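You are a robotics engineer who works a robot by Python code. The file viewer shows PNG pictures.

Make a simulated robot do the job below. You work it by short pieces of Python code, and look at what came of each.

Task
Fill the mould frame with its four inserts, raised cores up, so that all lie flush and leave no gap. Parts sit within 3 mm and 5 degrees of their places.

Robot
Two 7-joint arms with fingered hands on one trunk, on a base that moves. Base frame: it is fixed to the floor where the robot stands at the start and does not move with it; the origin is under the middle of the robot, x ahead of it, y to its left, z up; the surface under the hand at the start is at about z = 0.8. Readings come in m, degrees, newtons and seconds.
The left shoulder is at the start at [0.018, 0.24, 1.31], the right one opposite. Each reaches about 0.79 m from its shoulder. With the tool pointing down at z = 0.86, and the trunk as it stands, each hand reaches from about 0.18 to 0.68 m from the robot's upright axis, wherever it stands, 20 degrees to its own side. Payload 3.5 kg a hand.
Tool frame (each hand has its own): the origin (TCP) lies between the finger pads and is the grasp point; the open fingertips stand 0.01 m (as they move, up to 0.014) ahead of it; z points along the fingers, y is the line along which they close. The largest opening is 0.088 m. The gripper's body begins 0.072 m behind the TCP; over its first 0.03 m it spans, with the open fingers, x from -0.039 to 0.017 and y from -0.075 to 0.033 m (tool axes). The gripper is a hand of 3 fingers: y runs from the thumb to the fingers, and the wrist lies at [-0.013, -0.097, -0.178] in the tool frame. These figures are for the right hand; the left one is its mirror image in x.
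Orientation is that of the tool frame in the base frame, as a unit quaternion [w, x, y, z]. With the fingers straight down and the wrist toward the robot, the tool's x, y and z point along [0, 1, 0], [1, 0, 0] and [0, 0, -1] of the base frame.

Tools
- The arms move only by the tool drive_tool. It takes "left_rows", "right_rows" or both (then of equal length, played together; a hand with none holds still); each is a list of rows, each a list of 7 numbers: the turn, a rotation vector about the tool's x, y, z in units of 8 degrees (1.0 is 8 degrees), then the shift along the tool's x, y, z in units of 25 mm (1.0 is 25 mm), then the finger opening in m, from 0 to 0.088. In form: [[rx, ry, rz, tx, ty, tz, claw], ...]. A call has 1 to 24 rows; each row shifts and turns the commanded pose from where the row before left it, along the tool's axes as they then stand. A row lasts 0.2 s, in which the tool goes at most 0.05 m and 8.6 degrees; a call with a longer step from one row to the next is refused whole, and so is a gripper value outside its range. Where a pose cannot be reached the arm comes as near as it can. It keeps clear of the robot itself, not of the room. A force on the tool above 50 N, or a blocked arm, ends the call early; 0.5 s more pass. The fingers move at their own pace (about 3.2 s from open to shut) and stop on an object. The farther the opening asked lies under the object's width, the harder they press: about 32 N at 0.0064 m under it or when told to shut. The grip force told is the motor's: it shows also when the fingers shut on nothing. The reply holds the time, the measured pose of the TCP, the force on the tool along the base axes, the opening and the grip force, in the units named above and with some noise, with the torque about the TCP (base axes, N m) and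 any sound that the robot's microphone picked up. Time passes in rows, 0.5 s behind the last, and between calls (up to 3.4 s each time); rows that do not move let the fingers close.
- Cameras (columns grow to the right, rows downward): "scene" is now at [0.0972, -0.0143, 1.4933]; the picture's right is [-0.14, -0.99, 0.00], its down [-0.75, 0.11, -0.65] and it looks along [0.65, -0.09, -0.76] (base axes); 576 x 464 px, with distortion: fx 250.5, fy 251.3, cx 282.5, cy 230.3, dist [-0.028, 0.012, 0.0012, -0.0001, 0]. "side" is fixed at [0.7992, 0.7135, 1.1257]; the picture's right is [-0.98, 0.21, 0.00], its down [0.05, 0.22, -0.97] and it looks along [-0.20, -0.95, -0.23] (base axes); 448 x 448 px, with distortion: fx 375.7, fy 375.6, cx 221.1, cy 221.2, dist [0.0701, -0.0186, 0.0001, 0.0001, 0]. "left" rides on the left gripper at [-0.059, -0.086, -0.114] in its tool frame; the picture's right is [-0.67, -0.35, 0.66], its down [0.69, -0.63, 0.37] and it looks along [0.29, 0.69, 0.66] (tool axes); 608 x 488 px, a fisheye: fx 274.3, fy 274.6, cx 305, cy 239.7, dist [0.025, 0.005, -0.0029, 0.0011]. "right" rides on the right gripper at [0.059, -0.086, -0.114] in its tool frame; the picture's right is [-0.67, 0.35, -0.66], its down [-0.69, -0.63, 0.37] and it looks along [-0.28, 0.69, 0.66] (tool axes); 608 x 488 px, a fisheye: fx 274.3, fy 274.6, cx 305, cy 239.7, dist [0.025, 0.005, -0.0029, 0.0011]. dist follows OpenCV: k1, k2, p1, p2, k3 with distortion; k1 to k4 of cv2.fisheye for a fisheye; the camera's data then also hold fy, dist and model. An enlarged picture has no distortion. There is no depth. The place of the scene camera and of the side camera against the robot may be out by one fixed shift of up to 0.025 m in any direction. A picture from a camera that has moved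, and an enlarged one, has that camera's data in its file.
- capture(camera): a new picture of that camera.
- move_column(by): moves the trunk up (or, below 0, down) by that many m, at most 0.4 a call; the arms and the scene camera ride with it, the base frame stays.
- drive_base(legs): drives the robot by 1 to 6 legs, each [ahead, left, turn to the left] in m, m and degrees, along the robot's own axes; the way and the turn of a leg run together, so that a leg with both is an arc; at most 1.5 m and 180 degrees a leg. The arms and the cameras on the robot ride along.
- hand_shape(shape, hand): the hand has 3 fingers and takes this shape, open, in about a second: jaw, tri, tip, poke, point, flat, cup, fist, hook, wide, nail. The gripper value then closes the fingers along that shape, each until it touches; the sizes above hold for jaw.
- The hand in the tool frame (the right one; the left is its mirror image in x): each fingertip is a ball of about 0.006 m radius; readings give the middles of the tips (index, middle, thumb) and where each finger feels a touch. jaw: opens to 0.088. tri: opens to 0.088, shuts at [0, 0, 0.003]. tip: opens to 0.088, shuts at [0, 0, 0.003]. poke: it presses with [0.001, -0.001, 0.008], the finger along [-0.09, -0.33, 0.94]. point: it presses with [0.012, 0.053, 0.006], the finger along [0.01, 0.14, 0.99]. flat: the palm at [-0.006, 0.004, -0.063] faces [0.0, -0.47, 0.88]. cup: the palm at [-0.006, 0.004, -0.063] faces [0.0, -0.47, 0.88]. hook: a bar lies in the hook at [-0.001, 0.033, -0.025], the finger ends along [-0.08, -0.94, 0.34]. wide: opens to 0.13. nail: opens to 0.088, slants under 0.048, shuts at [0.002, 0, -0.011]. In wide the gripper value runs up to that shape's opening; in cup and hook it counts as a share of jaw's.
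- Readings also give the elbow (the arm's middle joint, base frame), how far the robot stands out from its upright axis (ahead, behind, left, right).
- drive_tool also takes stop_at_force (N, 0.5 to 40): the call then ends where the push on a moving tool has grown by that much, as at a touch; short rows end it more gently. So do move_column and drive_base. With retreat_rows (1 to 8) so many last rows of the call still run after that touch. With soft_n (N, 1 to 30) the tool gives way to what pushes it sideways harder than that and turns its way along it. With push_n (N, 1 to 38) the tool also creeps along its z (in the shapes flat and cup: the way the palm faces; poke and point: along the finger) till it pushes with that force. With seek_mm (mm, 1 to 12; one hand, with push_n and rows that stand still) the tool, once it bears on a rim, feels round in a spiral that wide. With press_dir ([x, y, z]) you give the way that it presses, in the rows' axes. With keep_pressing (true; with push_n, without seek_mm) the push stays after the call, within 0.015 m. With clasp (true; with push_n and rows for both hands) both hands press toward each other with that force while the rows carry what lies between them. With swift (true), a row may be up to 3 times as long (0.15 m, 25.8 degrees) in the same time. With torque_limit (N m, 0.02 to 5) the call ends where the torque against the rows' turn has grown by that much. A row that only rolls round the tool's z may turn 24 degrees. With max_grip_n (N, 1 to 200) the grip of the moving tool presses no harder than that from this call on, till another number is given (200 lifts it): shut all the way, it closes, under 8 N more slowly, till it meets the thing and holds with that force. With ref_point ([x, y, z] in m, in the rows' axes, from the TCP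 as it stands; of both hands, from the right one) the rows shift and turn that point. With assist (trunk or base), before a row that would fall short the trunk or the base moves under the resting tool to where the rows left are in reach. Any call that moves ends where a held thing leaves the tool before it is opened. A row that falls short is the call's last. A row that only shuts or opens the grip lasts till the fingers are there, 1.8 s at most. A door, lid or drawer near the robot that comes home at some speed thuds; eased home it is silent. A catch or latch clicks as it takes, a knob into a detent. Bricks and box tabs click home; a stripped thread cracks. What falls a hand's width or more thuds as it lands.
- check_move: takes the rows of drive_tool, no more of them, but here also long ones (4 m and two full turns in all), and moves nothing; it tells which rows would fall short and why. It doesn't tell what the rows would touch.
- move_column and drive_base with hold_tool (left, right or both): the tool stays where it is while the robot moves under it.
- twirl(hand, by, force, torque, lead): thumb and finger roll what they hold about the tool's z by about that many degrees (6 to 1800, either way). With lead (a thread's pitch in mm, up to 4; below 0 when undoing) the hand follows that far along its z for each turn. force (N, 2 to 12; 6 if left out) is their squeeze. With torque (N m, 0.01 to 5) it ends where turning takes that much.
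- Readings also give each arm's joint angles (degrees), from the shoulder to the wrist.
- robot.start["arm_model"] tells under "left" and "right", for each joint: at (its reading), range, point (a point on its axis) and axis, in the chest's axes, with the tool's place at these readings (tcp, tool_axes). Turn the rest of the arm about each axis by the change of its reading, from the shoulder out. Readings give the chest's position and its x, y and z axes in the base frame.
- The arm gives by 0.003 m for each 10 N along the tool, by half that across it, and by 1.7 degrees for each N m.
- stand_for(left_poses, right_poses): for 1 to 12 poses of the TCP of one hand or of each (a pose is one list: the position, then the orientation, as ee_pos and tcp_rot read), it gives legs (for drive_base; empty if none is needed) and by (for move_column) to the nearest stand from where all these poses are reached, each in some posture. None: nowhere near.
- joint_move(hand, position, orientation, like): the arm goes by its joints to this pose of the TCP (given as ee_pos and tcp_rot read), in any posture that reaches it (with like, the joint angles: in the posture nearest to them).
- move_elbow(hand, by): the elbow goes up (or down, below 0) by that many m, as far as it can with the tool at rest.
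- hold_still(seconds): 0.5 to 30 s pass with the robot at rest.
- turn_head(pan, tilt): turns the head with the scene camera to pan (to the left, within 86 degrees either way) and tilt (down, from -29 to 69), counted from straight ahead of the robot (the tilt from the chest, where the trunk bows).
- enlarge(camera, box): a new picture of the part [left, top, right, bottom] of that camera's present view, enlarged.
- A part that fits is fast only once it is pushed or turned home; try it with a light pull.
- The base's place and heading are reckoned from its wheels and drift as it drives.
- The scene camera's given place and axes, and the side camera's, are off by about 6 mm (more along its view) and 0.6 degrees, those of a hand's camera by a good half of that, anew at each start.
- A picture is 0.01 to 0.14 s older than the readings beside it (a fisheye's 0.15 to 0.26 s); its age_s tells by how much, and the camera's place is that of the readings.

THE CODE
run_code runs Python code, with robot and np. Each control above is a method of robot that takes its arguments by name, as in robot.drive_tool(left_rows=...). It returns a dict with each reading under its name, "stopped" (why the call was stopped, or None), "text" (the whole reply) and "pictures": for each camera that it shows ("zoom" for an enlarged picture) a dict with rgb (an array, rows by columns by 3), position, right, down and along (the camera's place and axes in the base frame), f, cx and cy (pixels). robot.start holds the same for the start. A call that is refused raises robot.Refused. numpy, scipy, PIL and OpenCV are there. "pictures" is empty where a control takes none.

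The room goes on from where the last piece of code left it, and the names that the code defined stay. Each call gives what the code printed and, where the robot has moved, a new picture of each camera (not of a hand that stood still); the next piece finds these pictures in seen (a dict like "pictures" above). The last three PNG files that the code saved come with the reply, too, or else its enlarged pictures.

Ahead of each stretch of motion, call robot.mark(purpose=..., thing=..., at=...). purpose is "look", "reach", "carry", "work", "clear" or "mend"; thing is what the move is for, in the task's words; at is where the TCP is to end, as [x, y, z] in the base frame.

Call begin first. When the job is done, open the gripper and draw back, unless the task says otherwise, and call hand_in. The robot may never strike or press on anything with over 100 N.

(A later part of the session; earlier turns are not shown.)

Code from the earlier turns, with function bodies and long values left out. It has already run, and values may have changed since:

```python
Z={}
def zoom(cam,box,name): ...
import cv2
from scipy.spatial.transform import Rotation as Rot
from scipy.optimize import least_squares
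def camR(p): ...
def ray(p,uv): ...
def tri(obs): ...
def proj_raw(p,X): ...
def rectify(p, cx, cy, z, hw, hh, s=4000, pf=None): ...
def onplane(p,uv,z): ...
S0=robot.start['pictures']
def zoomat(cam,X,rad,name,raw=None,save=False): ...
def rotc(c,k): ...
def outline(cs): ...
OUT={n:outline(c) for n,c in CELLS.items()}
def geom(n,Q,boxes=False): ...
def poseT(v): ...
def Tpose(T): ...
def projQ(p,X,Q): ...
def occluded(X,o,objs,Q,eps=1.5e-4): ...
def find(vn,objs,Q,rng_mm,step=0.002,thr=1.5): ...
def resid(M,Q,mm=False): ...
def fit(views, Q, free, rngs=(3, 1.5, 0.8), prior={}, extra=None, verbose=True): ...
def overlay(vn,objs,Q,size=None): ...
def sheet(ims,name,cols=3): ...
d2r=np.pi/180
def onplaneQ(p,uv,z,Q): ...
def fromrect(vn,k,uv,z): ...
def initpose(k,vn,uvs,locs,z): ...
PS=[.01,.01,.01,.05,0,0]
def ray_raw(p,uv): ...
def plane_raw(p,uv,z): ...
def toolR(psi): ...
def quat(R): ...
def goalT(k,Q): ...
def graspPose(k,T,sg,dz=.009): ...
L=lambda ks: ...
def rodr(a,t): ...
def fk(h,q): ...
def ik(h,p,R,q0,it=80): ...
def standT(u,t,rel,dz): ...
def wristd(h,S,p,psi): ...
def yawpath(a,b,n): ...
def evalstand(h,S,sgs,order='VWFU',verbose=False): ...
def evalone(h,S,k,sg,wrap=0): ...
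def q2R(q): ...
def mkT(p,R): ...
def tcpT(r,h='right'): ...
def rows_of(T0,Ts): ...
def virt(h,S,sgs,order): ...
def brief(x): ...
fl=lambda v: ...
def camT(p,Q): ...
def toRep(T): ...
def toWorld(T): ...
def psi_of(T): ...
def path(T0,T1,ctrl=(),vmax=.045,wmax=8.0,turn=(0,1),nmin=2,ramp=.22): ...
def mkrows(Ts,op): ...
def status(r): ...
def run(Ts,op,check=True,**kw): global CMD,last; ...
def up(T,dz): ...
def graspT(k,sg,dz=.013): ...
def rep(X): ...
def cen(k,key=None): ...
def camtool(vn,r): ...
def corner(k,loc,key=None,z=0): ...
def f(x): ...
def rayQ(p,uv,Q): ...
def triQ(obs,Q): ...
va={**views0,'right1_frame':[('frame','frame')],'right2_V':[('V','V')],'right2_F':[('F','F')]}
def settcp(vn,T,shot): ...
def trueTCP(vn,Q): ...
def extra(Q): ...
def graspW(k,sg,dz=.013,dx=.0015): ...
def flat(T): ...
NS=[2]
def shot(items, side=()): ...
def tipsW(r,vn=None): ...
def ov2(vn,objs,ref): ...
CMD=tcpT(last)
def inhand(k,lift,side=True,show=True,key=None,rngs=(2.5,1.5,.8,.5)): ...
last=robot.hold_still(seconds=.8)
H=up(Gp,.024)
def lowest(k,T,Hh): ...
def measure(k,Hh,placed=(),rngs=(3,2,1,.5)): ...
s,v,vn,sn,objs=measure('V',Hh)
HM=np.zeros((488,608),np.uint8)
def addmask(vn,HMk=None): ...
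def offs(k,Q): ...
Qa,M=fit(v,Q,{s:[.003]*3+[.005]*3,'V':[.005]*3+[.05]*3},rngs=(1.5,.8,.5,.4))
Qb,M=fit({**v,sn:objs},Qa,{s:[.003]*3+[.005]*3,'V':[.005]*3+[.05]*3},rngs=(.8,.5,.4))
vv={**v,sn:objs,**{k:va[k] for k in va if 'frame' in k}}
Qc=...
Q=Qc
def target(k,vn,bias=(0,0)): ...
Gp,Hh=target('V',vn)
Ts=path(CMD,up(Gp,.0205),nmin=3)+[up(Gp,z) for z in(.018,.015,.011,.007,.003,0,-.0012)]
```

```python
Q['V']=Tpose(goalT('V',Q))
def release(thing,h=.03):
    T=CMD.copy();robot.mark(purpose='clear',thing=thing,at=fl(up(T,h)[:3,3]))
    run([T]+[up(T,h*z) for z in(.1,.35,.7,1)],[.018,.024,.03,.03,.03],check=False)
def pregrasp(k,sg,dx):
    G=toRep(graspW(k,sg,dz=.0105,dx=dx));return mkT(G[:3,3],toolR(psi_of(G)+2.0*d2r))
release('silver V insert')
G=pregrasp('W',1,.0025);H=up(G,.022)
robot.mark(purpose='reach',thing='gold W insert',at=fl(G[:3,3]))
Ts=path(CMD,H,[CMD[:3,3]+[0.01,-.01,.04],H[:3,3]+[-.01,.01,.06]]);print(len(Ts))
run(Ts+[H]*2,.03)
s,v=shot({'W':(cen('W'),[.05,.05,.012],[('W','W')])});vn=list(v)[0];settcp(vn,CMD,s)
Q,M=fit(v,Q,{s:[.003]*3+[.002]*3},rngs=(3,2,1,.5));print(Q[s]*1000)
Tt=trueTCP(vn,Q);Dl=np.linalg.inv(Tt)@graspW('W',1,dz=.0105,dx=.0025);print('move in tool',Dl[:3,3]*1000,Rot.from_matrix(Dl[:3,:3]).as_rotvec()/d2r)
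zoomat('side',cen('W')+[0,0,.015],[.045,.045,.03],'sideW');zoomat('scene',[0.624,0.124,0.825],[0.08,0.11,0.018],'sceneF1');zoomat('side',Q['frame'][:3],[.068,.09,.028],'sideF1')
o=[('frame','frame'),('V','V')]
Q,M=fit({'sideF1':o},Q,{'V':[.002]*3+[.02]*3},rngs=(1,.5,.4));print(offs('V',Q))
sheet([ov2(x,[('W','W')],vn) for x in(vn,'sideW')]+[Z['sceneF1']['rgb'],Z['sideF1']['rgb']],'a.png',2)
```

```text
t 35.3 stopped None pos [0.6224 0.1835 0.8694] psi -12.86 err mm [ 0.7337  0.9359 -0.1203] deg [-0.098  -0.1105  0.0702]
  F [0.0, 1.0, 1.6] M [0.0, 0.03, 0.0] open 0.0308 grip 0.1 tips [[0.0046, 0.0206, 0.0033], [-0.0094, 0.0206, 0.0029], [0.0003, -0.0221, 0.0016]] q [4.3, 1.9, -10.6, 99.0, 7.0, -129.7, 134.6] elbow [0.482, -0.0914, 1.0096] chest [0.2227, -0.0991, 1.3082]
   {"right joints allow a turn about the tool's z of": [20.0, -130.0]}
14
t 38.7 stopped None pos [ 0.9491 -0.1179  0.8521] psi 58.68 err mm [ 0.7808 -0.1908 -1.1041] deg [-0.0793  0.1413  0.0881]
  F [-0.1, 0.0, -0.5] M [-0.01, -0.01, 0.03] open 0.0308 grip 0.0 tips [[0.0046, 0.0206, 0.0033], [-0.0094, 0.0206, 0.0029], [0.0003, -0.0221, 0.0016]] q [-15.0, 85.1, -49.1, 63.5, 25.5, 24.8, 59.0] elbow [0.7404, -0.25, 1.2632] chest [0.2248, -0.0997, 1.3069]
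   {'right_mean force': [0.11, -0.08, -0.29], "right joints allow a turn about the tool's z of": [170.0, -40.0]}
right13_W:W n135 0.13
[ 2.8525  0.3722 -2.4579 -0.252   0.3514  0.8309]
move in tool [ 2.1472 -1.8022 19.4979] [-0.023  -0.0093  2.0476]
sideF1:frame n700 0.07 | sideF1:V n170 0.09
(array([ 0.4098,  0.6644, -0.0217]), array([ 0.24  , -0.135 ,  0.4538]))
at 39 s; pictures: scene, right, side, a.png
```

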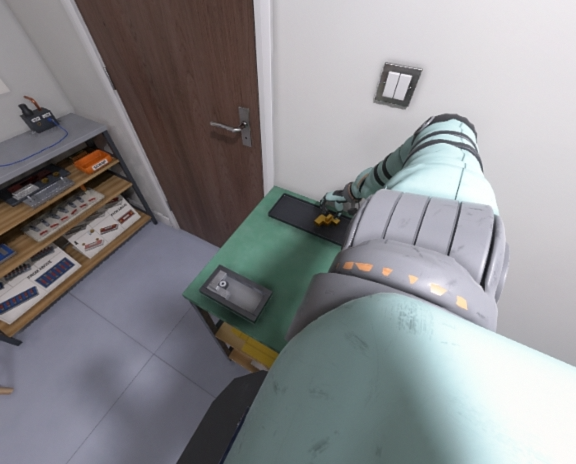

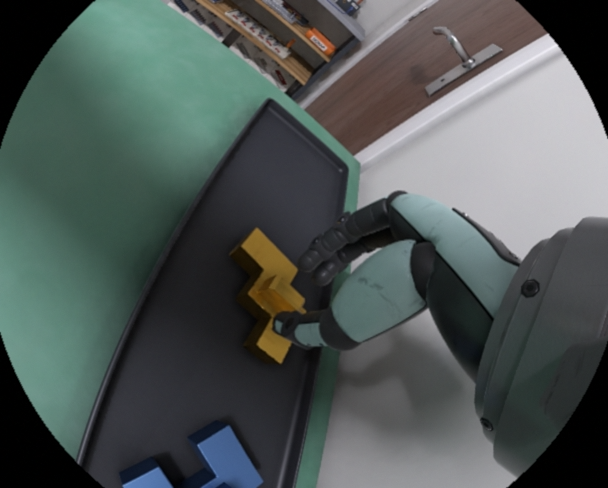

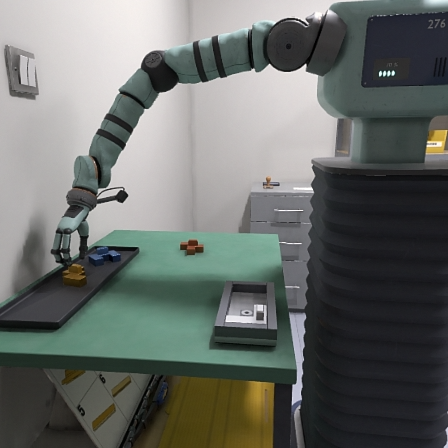

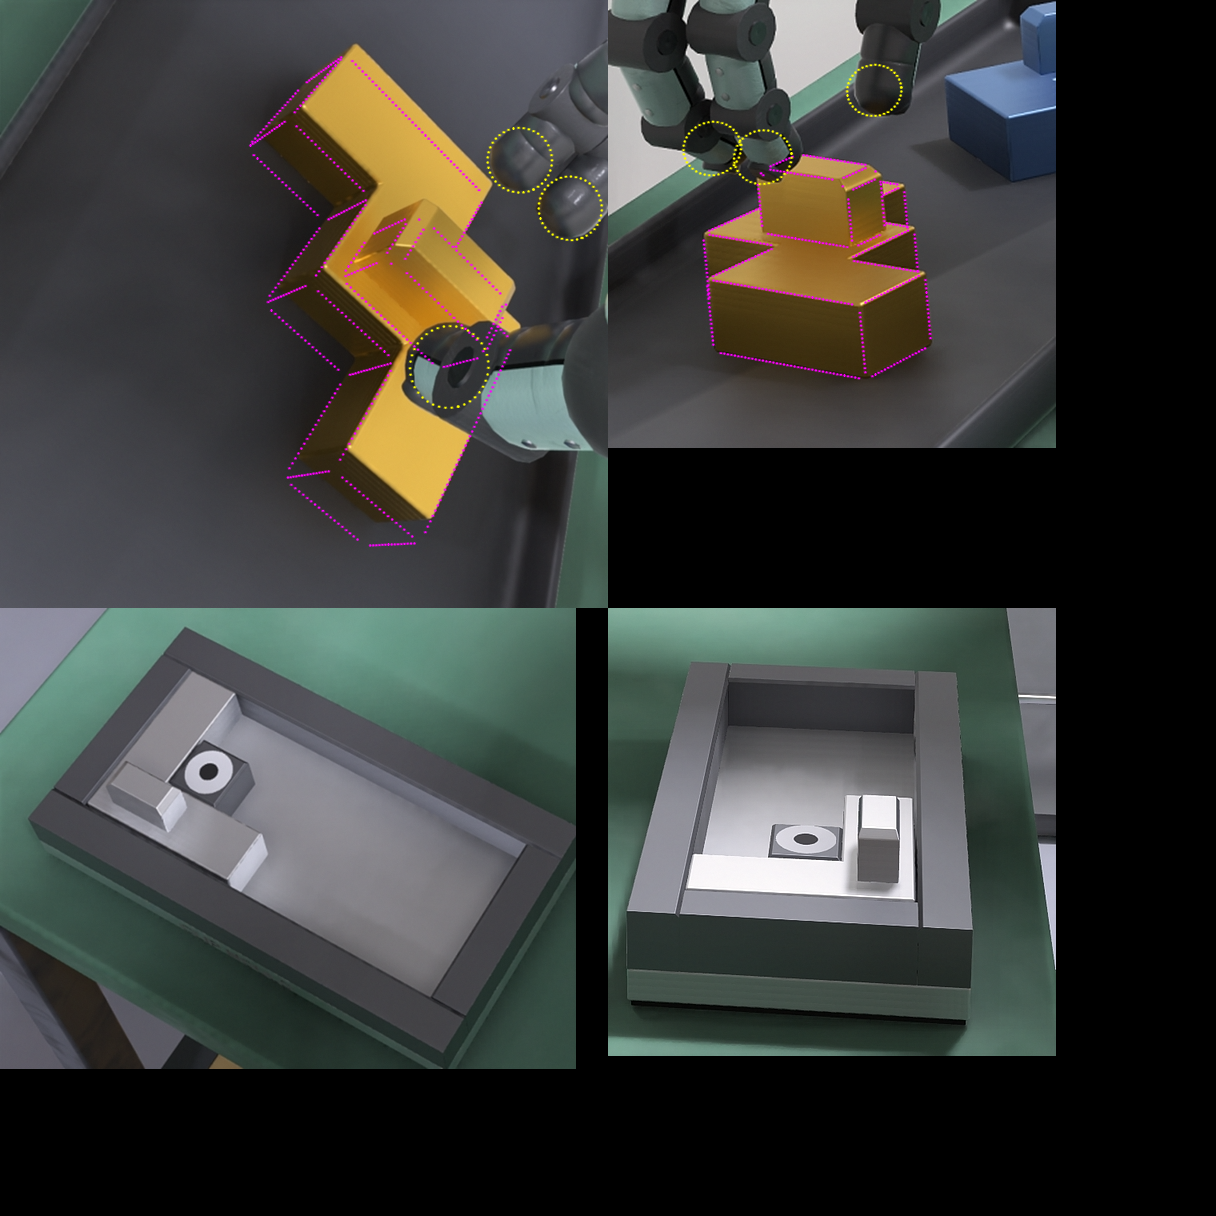

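```python
def ptinit(vn,s,k,locs,uvs):
    Xs=np.array([corner(k,l) for l in locs])
    def f(x):
        Q[s]=x.copy();return np.r_[(projQ(Z[vn],Xs,Q)-uvs).ravel()/1.5,x[:3]/.01,x[3:]/.002]
    r_=least_squares(f,np.zeros(6),x_scale=.01);print(r_.x*1000,np.abs(f(r_.x)).max())
ptinit(vn,s,'W',[(-1.5,1.5),(.5,1.5),(.5,-1.5),(1.5,-1.5),(-1.5,.5),(-.5,-.5)],[(355,44),(492,184),(346,447),(429,519),(303,105),(324,265)])
Q,M=fit(v,Q,{s:[.003]*3+[.002]*3},rngs=(1,.5,.4));print(Q[s]*1000)
Tt=trueTCP(vn,Q);Dl=np.linalg.inv(Tt)@graspW('W',1,dz=.0105,dx=.0025);print('move in tool',Dl[:3,3]*1000,Rot.from_matrix(Dl[:3,:3]).as_rotvec()/d2r)
sheet([ov2(x,[('W','W')],vn) for x in(vn,'sideW')],'a.png',2)
G=CMD.copy();G[:3,3]+=CMD[:3,:3]@(Dl[:3,3]+[0,.0003,0])
Hn=np.linalg.inv(graspW('W',1,dz=.0105,dx=.0025))@poseT(Q['W']);Gp=toRep(goalT('W',Q)@np.linalg.inv(Hn))
print(robot.check_move(right_rows=mkrows([G,up(G,.04),up(Gp,.04),Gp,up(Gp,.04),up(pregrasp('F',-1,0),.04),pregrasp('F',-1,0)],.03))['text'])
```

```text
[-0.1809 -3.358  -1.6156 -0.4918 -0.3283  1.2138] 1.017339409569331
right13_W:W n258 0.10
[ 0.4377 -3.1796 -2.2252 -1.0472  0.6116  1.1084]
move in tool [ 1.9344  2.5782 19.6674] [-0.0694  0.0026  2.0635]
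every row is in reach
right fingertips at the last pose, as now bent (base frame): [[0.671, -0.296, 0.823], [0.657, -0.293, 0.823], [0.674, -0.253, 0.824]]
at 39 s; pictures: scene, side, a.png
```

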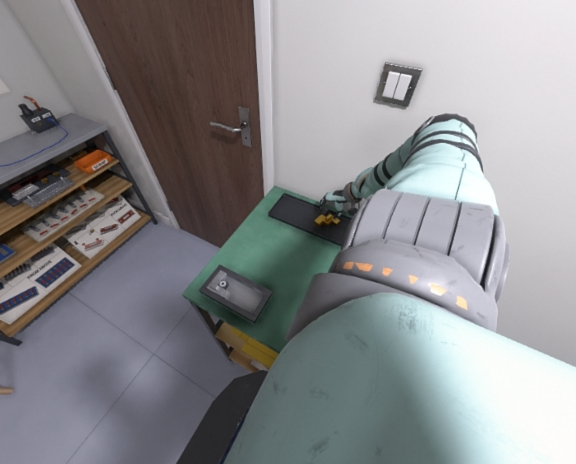

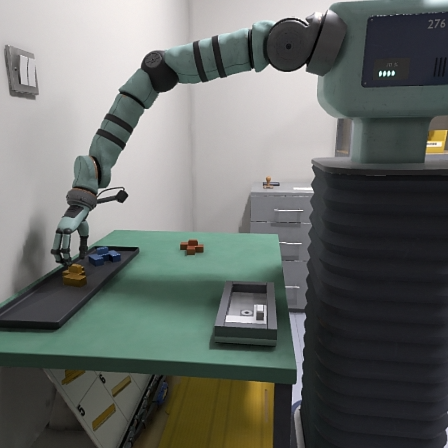

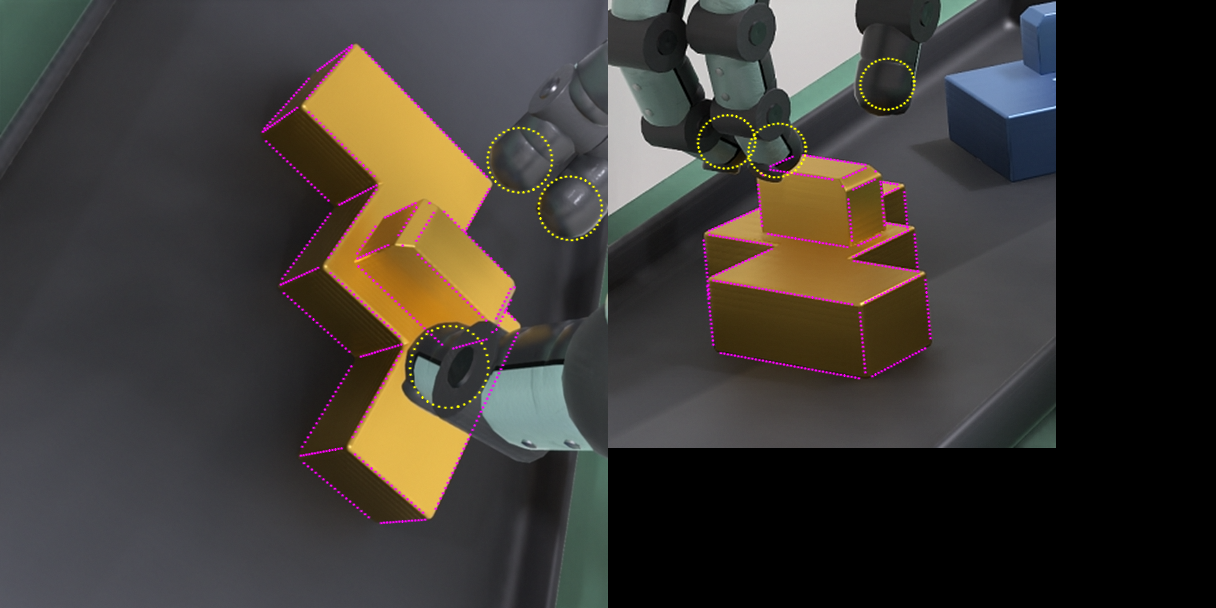

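```python
Ts=path(CMD,G,[G[:3,3]+[0,0,.014]],vmax=.009)
run(Ts+[G]*3,[.03]*(len(Ts)+1)+[0,0],check=False,max_grip_n=32)
Q['W0']=Q['W'].copy();Q['W'][:3]-=Q[s][:3]
Hh,i1=inhand('W',0);sheet(i1,'a.png',2)
```

```text
t 41.4 stopped None pos [ 0.9479 -0.1164  0.8307] psi 58.68 err mm [-0.2684 -2.1553 -2.8367] deg [0.031  0.1103 0.0881]
  F [-0.1, -0.1, 0.4] M [0.03, 0.0, -0.03] open 0.0067 grip 31.8 tips [[0.0048, 0.0097, 0.0033], [-0.0053, 0.0094, 0.0032], [0.0009, -0.0091, 0.0017]] q [-11.8, 81.3, -51.2, 59.2, 23.2, 25.2, 59.5] elbow [0.7387, -0.2443, 1.2389] chest [0.225, -0.0999, 1.3068]
   {'right_mean force': [-0.06, 0.09, 0.18], 'right_touch': [[0.0045, 0.0049, 0.003], [-0.0049, 0.0057, 0.0034], [0.0006, -0.006, 0.0029]], "right joints allow a turn about the tool's z of": [160.0, -30.0]}
right14_W:W n245 0.11
 in hand: core [-2.9215 -0.3289 10.1828] pose [ 0.9448 -0.1066  0.8233] [-33.1487   0.274   -0.9471]
at 41 s; pictures: scene, right, side, a.png
```

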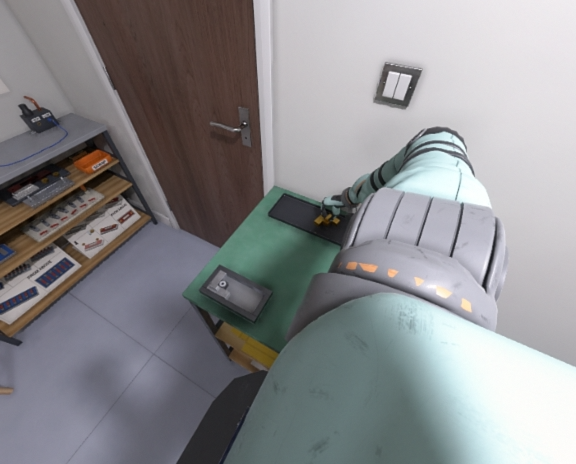

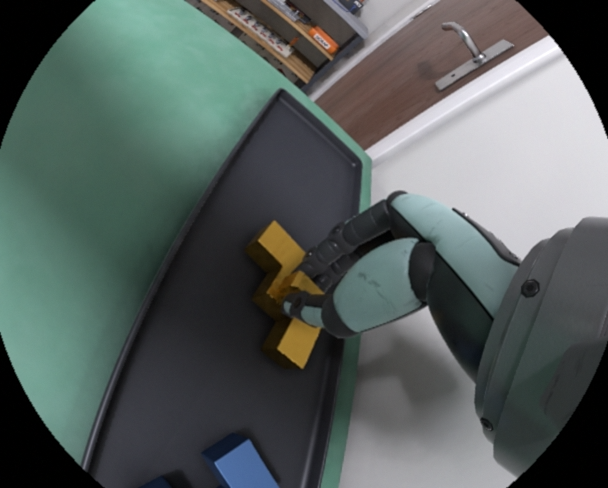

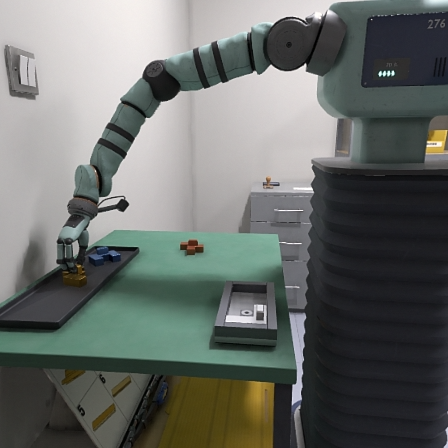

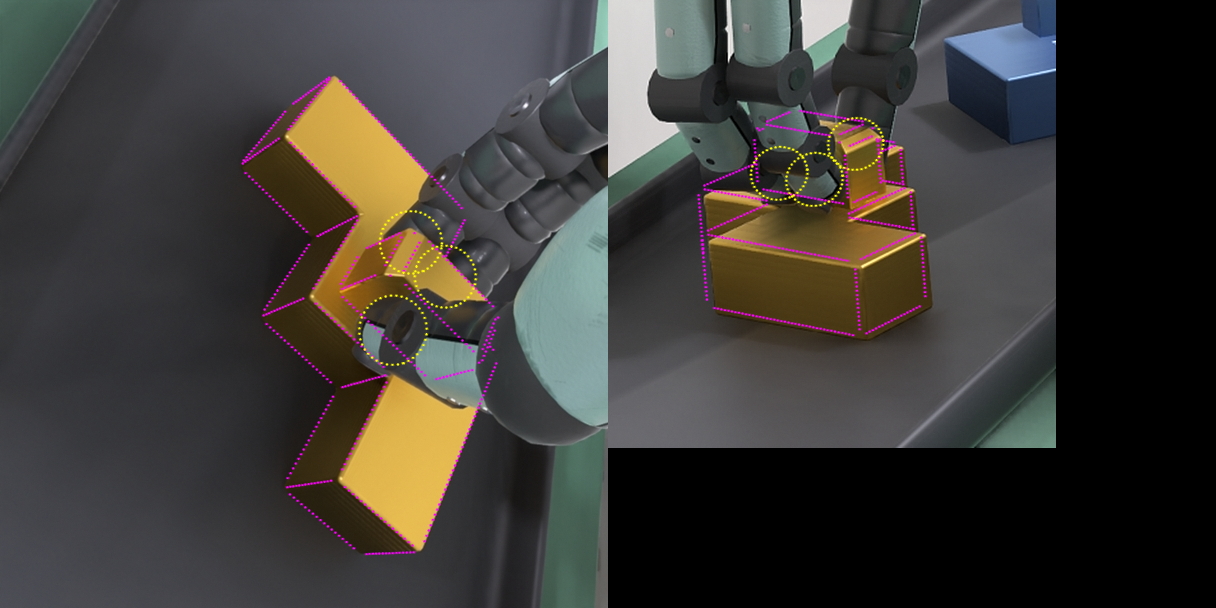

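```python
Gp=toRep(goalT('W',Q)@np.linalg.inv(Hh));H=up(Gp,.026)
robot.mark(purpose='carry',thing='gold W insert',at=fl(Gp[:3,3]))
Ts=path(CMD,H,[CMD[:3,3]+[0,0,.04],CMD[:3,3]+[-.01,0.005,.05],H[:3,3]+[0.01,-.01,.015]],vmax=.027,turn=(0.1,.82));print(len(Ts))
print(np.array([lowest('W',T,Hh) for T in Ts]).T)
run(Ts+[H]*(24-len(Ts)),0.)
s,v,vn,sn,objs=measure('W',Hh,['V'])
for x in v:addmask(x)
sheet([overlay(x,objs,Q) for x in list(v)+[sn]],'a.png',2)
```

```text
21
[[ 0.3486  0.3477  0.3404  0.3239  0.3033  0.2818  0.2606  0.2396  0.2165  0.1891  0.162   0.1352  0.1088  0.0827  0.057   0.0319  0.0086 -0.0097 -0.0227
  -0.0303 -0.0325]
 [-0.0212 -0.0128 -0.0012  0.0071  0.0123  0.0154  0.0174  0.0186  0.0195  0.0199  0.0201  0.02    0.0197  0.0191  0.0183  0.0172  0.0156  0.0138  0.0119
   0.0099  0.0086]]
t 46.3 stopped None pos [0.6318 0.1404 0.8652] psi -16.41 err mm [ 0.2895 -0.0266 -0.6286] deg [ 0.1623  0.2495 -0.1645]
  F [0.0, -0.4, -3.7] M [0.0, -0.01, 0.01] open 0.0051 grip 32.2 tips [[0.0064, 0.005, 0.0022], [-0.0081, 0.0122, 0.004], [-0.0089, -0.0082, 0.0009]] q [-1.9, 4.5, -7.7, 106.7, 14.9, -131.2, 135.7] elbow [0.488, -0.131, 1.007] chest [0.2241, -0.0986, 1.3081]
   {'right_mean force': [0.0, 0.17, -3.93], 'right_touch': [[0.0043, 0.0022, 0.0008], [-0.0086, 0.0094, 0.0044], [-0.0071, -0.0045, 0.0011]], "right joints allow a turn about the tool's z of": [20.0, -130.0]}
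at 46 s; pictures: scene, right, side, a.png
```

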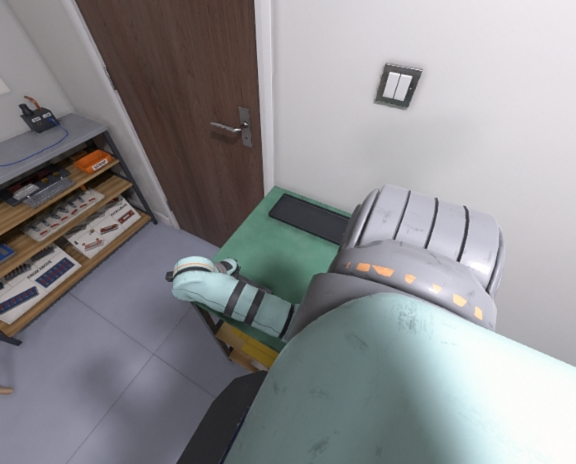

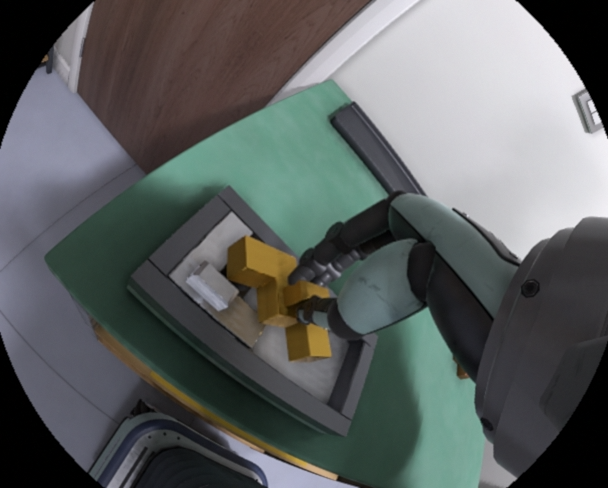

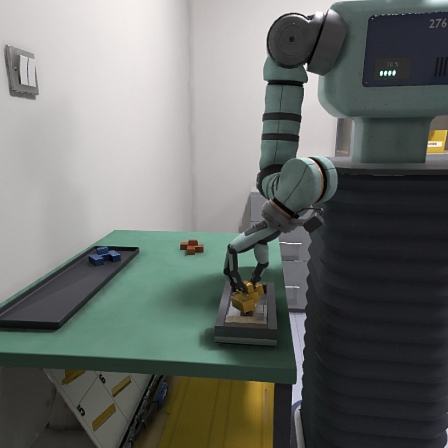

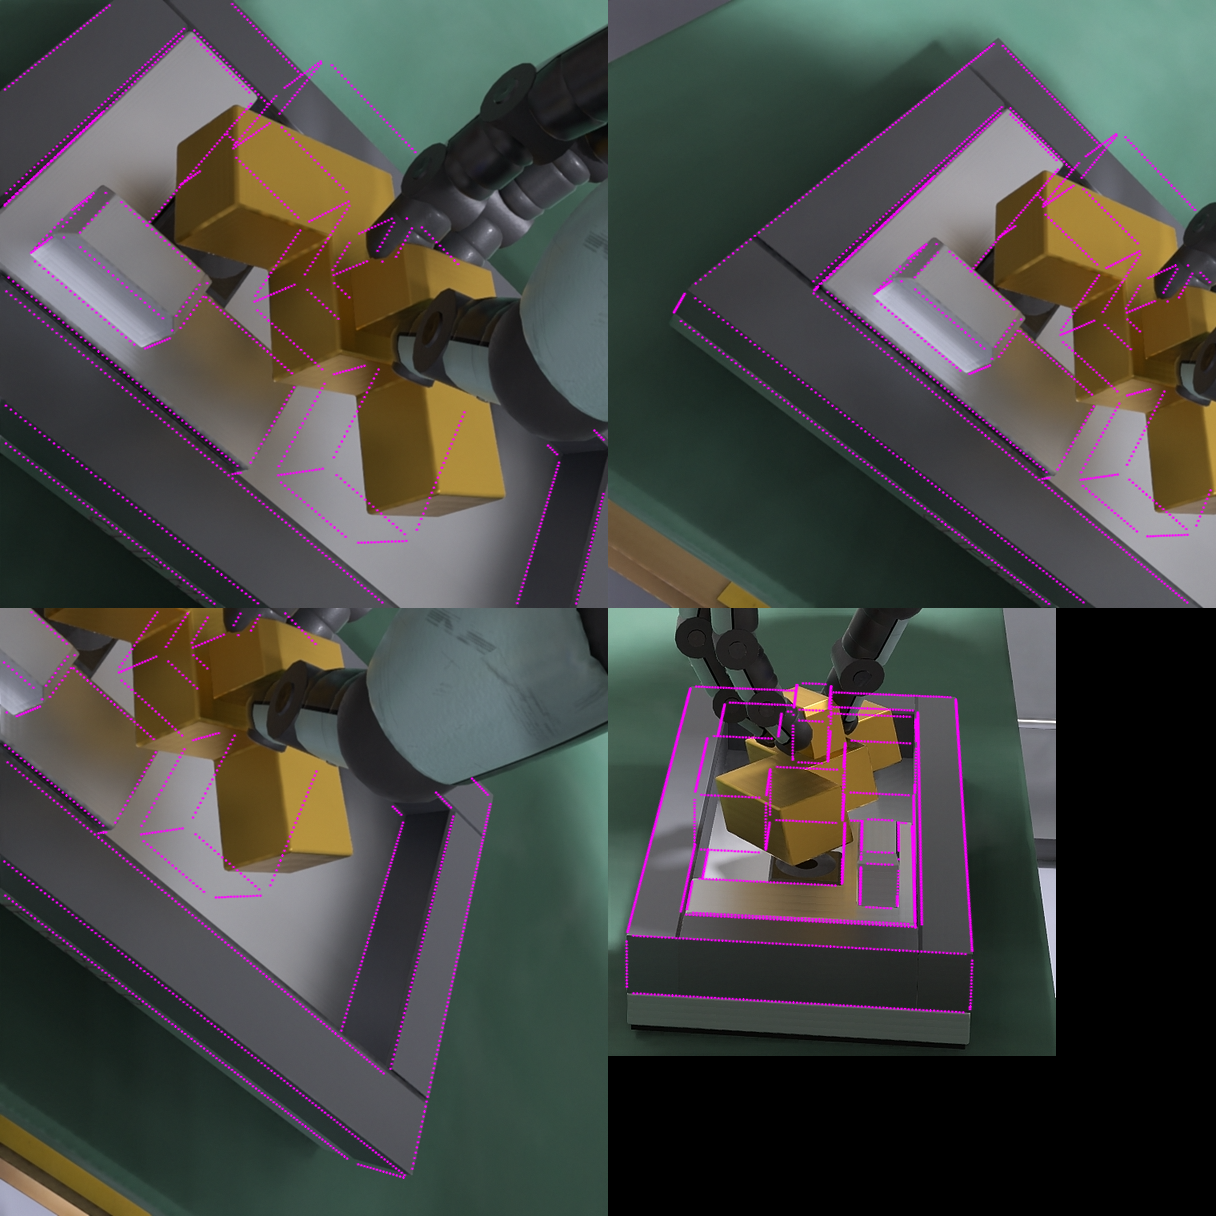

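```python
st=[('frame','frame'),('V','V')]
Q,M=fit({x:st for x in v},Q,{s:[.003]*3+[.005]*3},rngs=(1.5,.8,.5),verbose=False);print(Q[s]*1000)
locs=[((-1.5,1.5),0),((-1.5,.5),0),((-1.5,1.5),-.0174),((-1.5,.5),-.0174),((.5,-1.5),0),((1.5,-1.5),0),((.5,-1.5),-.0174),((-.5,-.5),-.0174),((.5,1.5),0)]
uvs=[(236,104),(239,208),(177,144),(174,244),(440,497),(506,498),(368,515),(274,380),(394,175)]
def f(x):
    Q['W']=x.copy();return (projQ(Z[vn],np.array([corner('W',l,z=z) for l,z in locs]),Q)-uvs).ravel()
r_=least_squares(f,Q['W'],x_scale=.01);print(np.abs(f(r_.x)).max())
Q,M=fit(v,Q,{s:[.003]*3+[.005]*3,'W':[.005]*3+[.05]*3},rngs=(.8,.5),verbose=False);print('hand',offs('W',Q))
Qb,M=fit({sn:objs},Q,{'W':[.001]*3+[.05]*3},rngs=(1.5,.8,.5));print('side',offs('W',Qb))
Gp,Hh=target('W',vn);print(Gp,psi_of(Gp)/d2r)
Hi=np.linalg.inv(Hh)
for nm in('right_fingertips','right_touch'):print(nm,(np.array(last[nm])@Hi[:3,:3].T+Hi[:3,3]-np.r_[Q['coreW'],0])*1000)
print(robot.check_move(right_rows=mkrows([up(Gp,.026),Gp],0))['text'])
zoomat('right',rep((poseT(Q['W'])@[.007,0,.01,1])[:3]),[.025,.025,.012],'rclose');zoomat('side',(poseT(Q['W'])@[.007,0,.005,1])[:3],[.04,.04,.025],'dclose')
sheet([overlay(vn,objs,Q),overlay(sn,objs,Q),Z['rclose']['rgb'],Z['dclose']['rgb']],'a.png',2)
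```

```text
[ 0.5503 -0.1882  0.0471  2.2862  5.4605 -2.2448]
2.7185094223058286
hand (array([-7.5039, -3.6648, 26.2886]), array([ 8.1381, 11.9083, 32.0257]))
side15_W:W n226 0.14 | side15_W:frame n601 0.07 | side15_W:V n166 0.21
side (array([-7.1497, -3.8879, 25.8409]), array([ 7.4724, 12.1042, 31.7372]))
[[ 0.7515  0.6532  0.0923  0.635 ]
 [ 0.656  -0.7251 -0.2096  0.1445]
 [-0.07    0.2181 -0.9734  0.8405]
 [ 0.      0.      0.      1.    ]] -47.98606773590187
right_fingertips [[-10.3219   9.8254   8.8396]
 [  5.9142   8.8104   9.6691]
 [ -3.8324  -9.3507   8.4101]]
right_touch [[-10.1185   6.1757   9.7609]
 [  5.0513   6.2404   8.7203]
 [ -3.5453  -5.2673   8.8713]]
every row is in reach
right fingertips at the last pose, as now bent (base frame): [[0.644, 0.144, 0.838], [0.638, 0.13, 0.839], [0.624, 0.144, 0.838]]
at 46 s; pictures: scene, side, a.png
```

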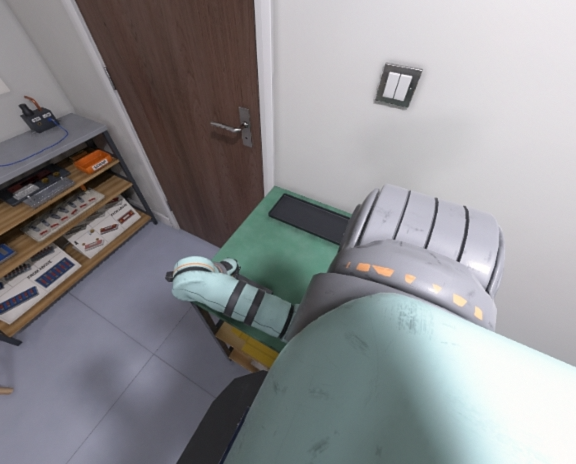

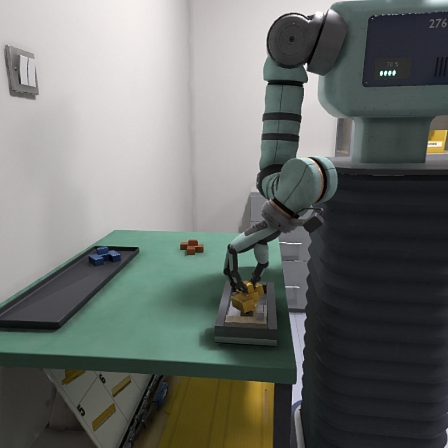

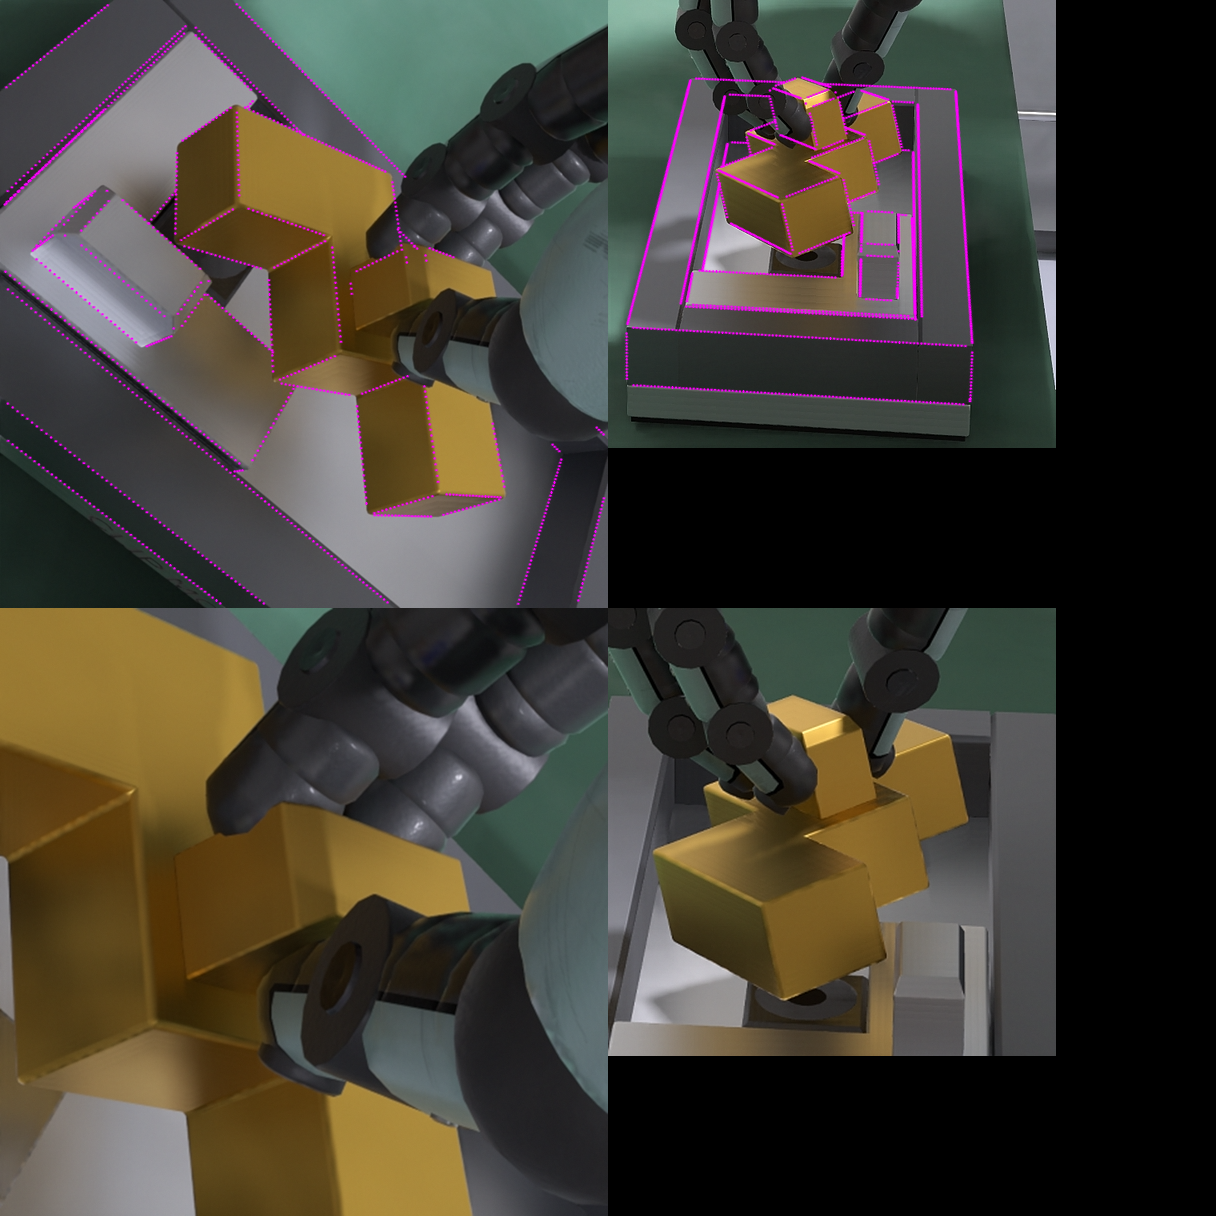

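```python
robot.mark(purpose='mend',thing='gold W insert',at=fl(up(Gp,.024)[:3,3]))
H=up(Gp,.024);Ts=path(CMD,H,[(CMD[:3,3]+H[:3,3])/2+[0,0,.003]],wmax=5,ramp=.35);print(len(Ts),np.array([lowest('W',T,Hh)[1] for T in Ts]))
run(Ts+[H]*3,0.)
s,v,vn,sn,objs=measure('W',Hh,['V'])
for x in v:addmask(x)
def solve(k,rngs=(2.5,1.5,.8,.5,.4)):
    global Q
    Q,M=fit({x:objs[1:] for x in v},Q,{s:[.003]*3+[.005]*3},rngs=rngs,verbose=False)
    Q[k]=Tpose(trueTCP(vn,Q)@Hh)
    Qa,M=fit(v,Q,{s:[.003]*3+[.005]*3,k:[.005]*3+[.05]*3},rngs=rngs,verbose=False);print('hand only',offs(k,Qa),Qa[s]*1000)
    Q,M=fit({**v,sn:objs},Qa,{s:[.003]*3+[.005]*3,k:[.005]*3+[.05]*3,'core'+k:.001,**{p:[.001,.001,.0005,.01,.002,.002] for p,_ in objs[2:]}},rngs=(.8,.5,.4,.4));print('hand+side',offs(k,Q),Q[s]*1000)
    for p,_ in objs[2:]:print('  placed',p,offs(p,Q))
    dH=np.linalg.inv(Hh)@np.linalg.inv(trueTCP(vn,Q))@poseT(Q[k]);print('in-hand change',dH[:3,3]*1000,Rot.from_matrix(dH[:3,:3]).as_rotvec()/d2r)
    sheet([overlay(x,objs,Q) for x in list(v)+[sn]],'a.png',2)
solve('W')
```

```text
11 [0.0019 0.0025 0.0034 0.0045 0.0054 0.006  0.0065 0.0068 0.007  0.007  0.0069]
t 49.4 stopped None pos [0.6347 0.1452 0.8645] psi -48.06 err mm [-0.276   0.6883  0.0058] deg [ 0.2974  0.2305 -0.0669]
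  F [0.0, -0.3, -3.1] M [-0.01, 0.02, -0.06] open 0.0052 grip 32.0 tips [[0.0044, 0.01, 0.003], [-0.0096, 0.0093, 0.0031], [0.0018, -0.0087, 0.0023]] q [14.7, -8.7, 8.0, 82.5, 13.7, -159.2, 173.1] elbow [0.4486, -0.029, 1.026] chest [0.2237, -0.0972, 1.3076]
   {'right_mean force': [-0.06, -0.09, -3.5], 'right_touch': [[0.0046, 0.0074, 0.0028], [-0.0098, 0.0062, 0.0034], [0.002, -0.0052, 0.002]], "right joints allow a turn about the tool's z of": [0.0, -360.0]}
hand only (array([-3.3486,  5.4707, 28.811 ]), array([1.5828, 0.2764, 0.7461])) [-0.1204  0.6553  0.375   3.409   5.4728  0.5597]
right16_W:W n68 0.12 | right16_W:frame n323 0.06 | right16_W:V n140 0.12 | right16_fl:W n63 0.17 | right16_fl:frame n330 0.05 | right16_fl:V n147 0.11 | right16_fr:W n60 0.10 | right16_fr:frame n233 0.06 | right16_fr:V n39 0.15 | side16_W:W n73 0.39 | side16_W:frame n462 0.08 | side16_W:V n177 0.15
hand+side (array([-3.3098,  5.3272, 28.7066]), array([1.6729, 0.4037, 0.6175])) [-0.2688  0.6929  0.2737  2.8595  4.4489  0.6027]
  placed V (array([ 0.4449,  0.2964, -0.3514]), array([ 0.2677, -0.2344,  0.0827]))
in-hand change [-3.9695 -2.7056  4.3901] [-0.4593  1.6312  0.4546]
at 49 s; pictures: scene, right, side, a.png
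```

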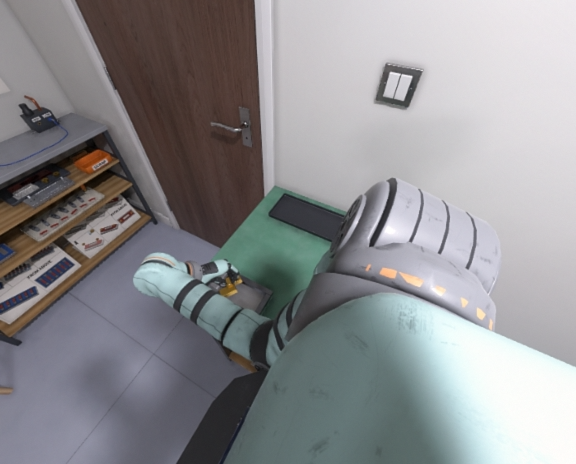

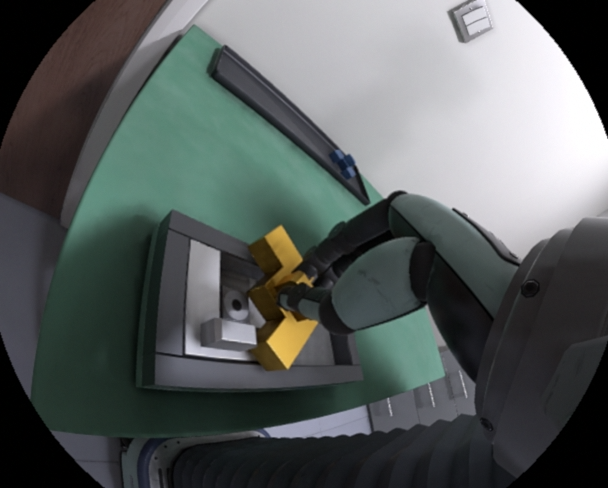

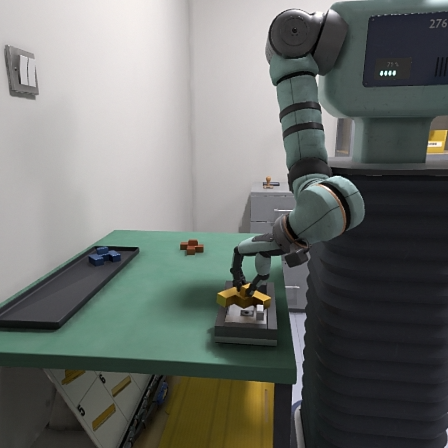

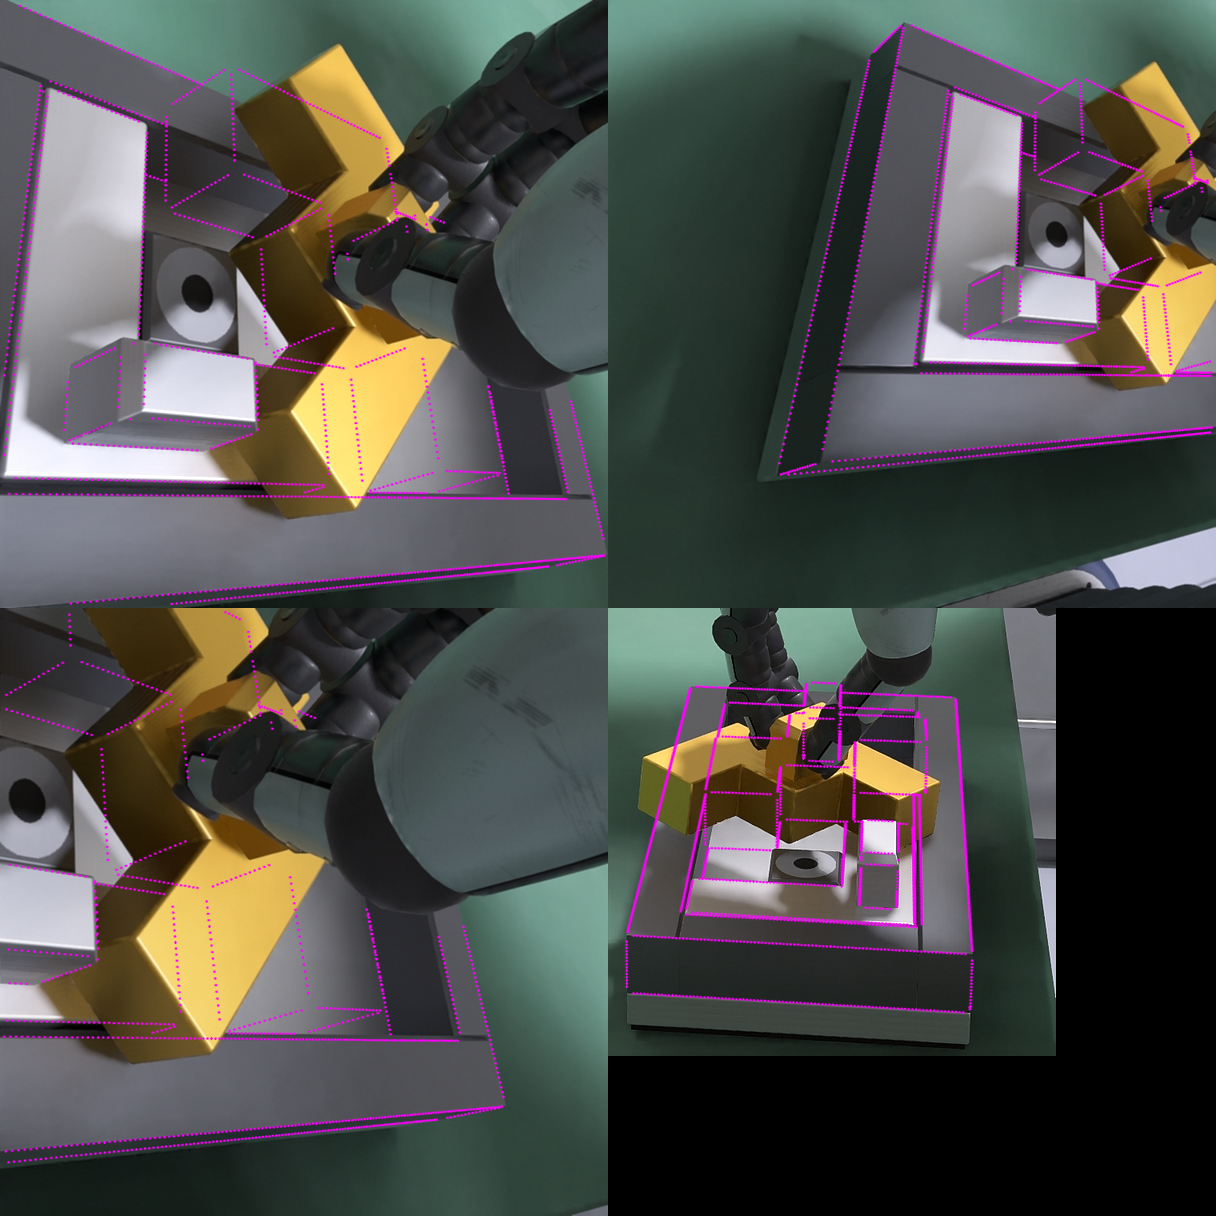

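```python
Q['coreW']=np.array([.0067,-.0002])
locs=[((-1.5,1.5),0),((-1.5,.5),0),((.5,1.5),0),((.5,-1.5),0),((1.5,-1.5),0),((1.5,-1.5),-.0174),((-1.5,.5),-.0174),((.5,-.5),0)]
uvs=[(340,43),(289,71),(405,152),(292,411),(356,509),(288,517),(237,105),(355,327)]
Q['W']=Tpose(trueTCP(vn,Q)@Hn)
r_=least_squares(f,Q['W'],x_scale=.01);print(np.abs(f(r_.x)).max())
Hh=np.linalg.inv(trueTCP(vn,Q))@poseT(Q['W']);solve('W',(1,.6,.4))
Qb,M=fit({sn:objs},Q,{'W':[.001]*3+[.05]*3},rngs=(1.5,.8,.5));print('side',offs('W',Qb))
Gp,Hh=target('W',vn);print(Gp,psi_of(Gp)/d2r)
def contacts(k):
    Hi=np.linalg.inv(Hh);print('tips on core',((np.array(last['right_fingertips'])@Hi[:3,:3].T+Hi[:3,3]-np.r_[Q['core'+k],0])*1000).round(1).tolist())
contacts('W');print(lowest('W',CMD,Hh))
```

```text
35.02122044294714
hand only (array([ 7.7151,  3.2836, 22.3346]), array([  1.2009,  -5.9553, -44.0288])) [-0.2318  0.669   0.2636  2.94    4.8062  0.6084]
right16_W:W n192 0.09 | right16_W:frame n356 0.06 | right16_W:V n137 0.12 | right16_fl:W n192 0.09 | right16_fl:frame n359 0.05 | right16_fl:V n144 0.09 | right16_fr:W n149 0.09 | right16_fr:frame n260 0.06 | right16_fr:V n37 0.14 | side16_W:W n150 0.36 | side16_W:frame n485 0.08 | side16_W:V n168 0.15
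hand+side (array([ 7.6329,  3.2641, 22.4146]), array([  0.2887,  -5.6482, -44.8785])) [-0.2613  0.6801  0.2489  2.8493  4.6407  0.6522]
  placed V (array([ 0.4593,  0.301 , -0.3741]), array([ 0.2928, -0.2873,  0.0837]))
in-hand change [-1.0558 -1.5661  1.8344] [ 1.0137 -9.1267 -8.5568]
side16_W:W n240 0.09 | side16_W:frame n486 0.08 | side16_W:V n173 0.15
side (array([ 6.9258,  2.8752, 22.2113]), array([  0.6411,  -5.6322, -38.3853]))
[[ 0.0614  0.991   0.119   0.6311]
 [ 0.9939 -0.0497 -0.0989  0.1393]
 [-0.0921  0.1244 -0.988   0.8425]
 [ 0.      0.      0.      1.    ]] -2.871975262572843
tips on core [[-9.5, 8.3, 10.5], [4.2, 11.2, 11.6], [-2.0, -9.1, 9.2]]
(np.float64(-0.03872890753534833), np.float64(0.0008435897908408152))
at 49 s; pictures: a.png
```

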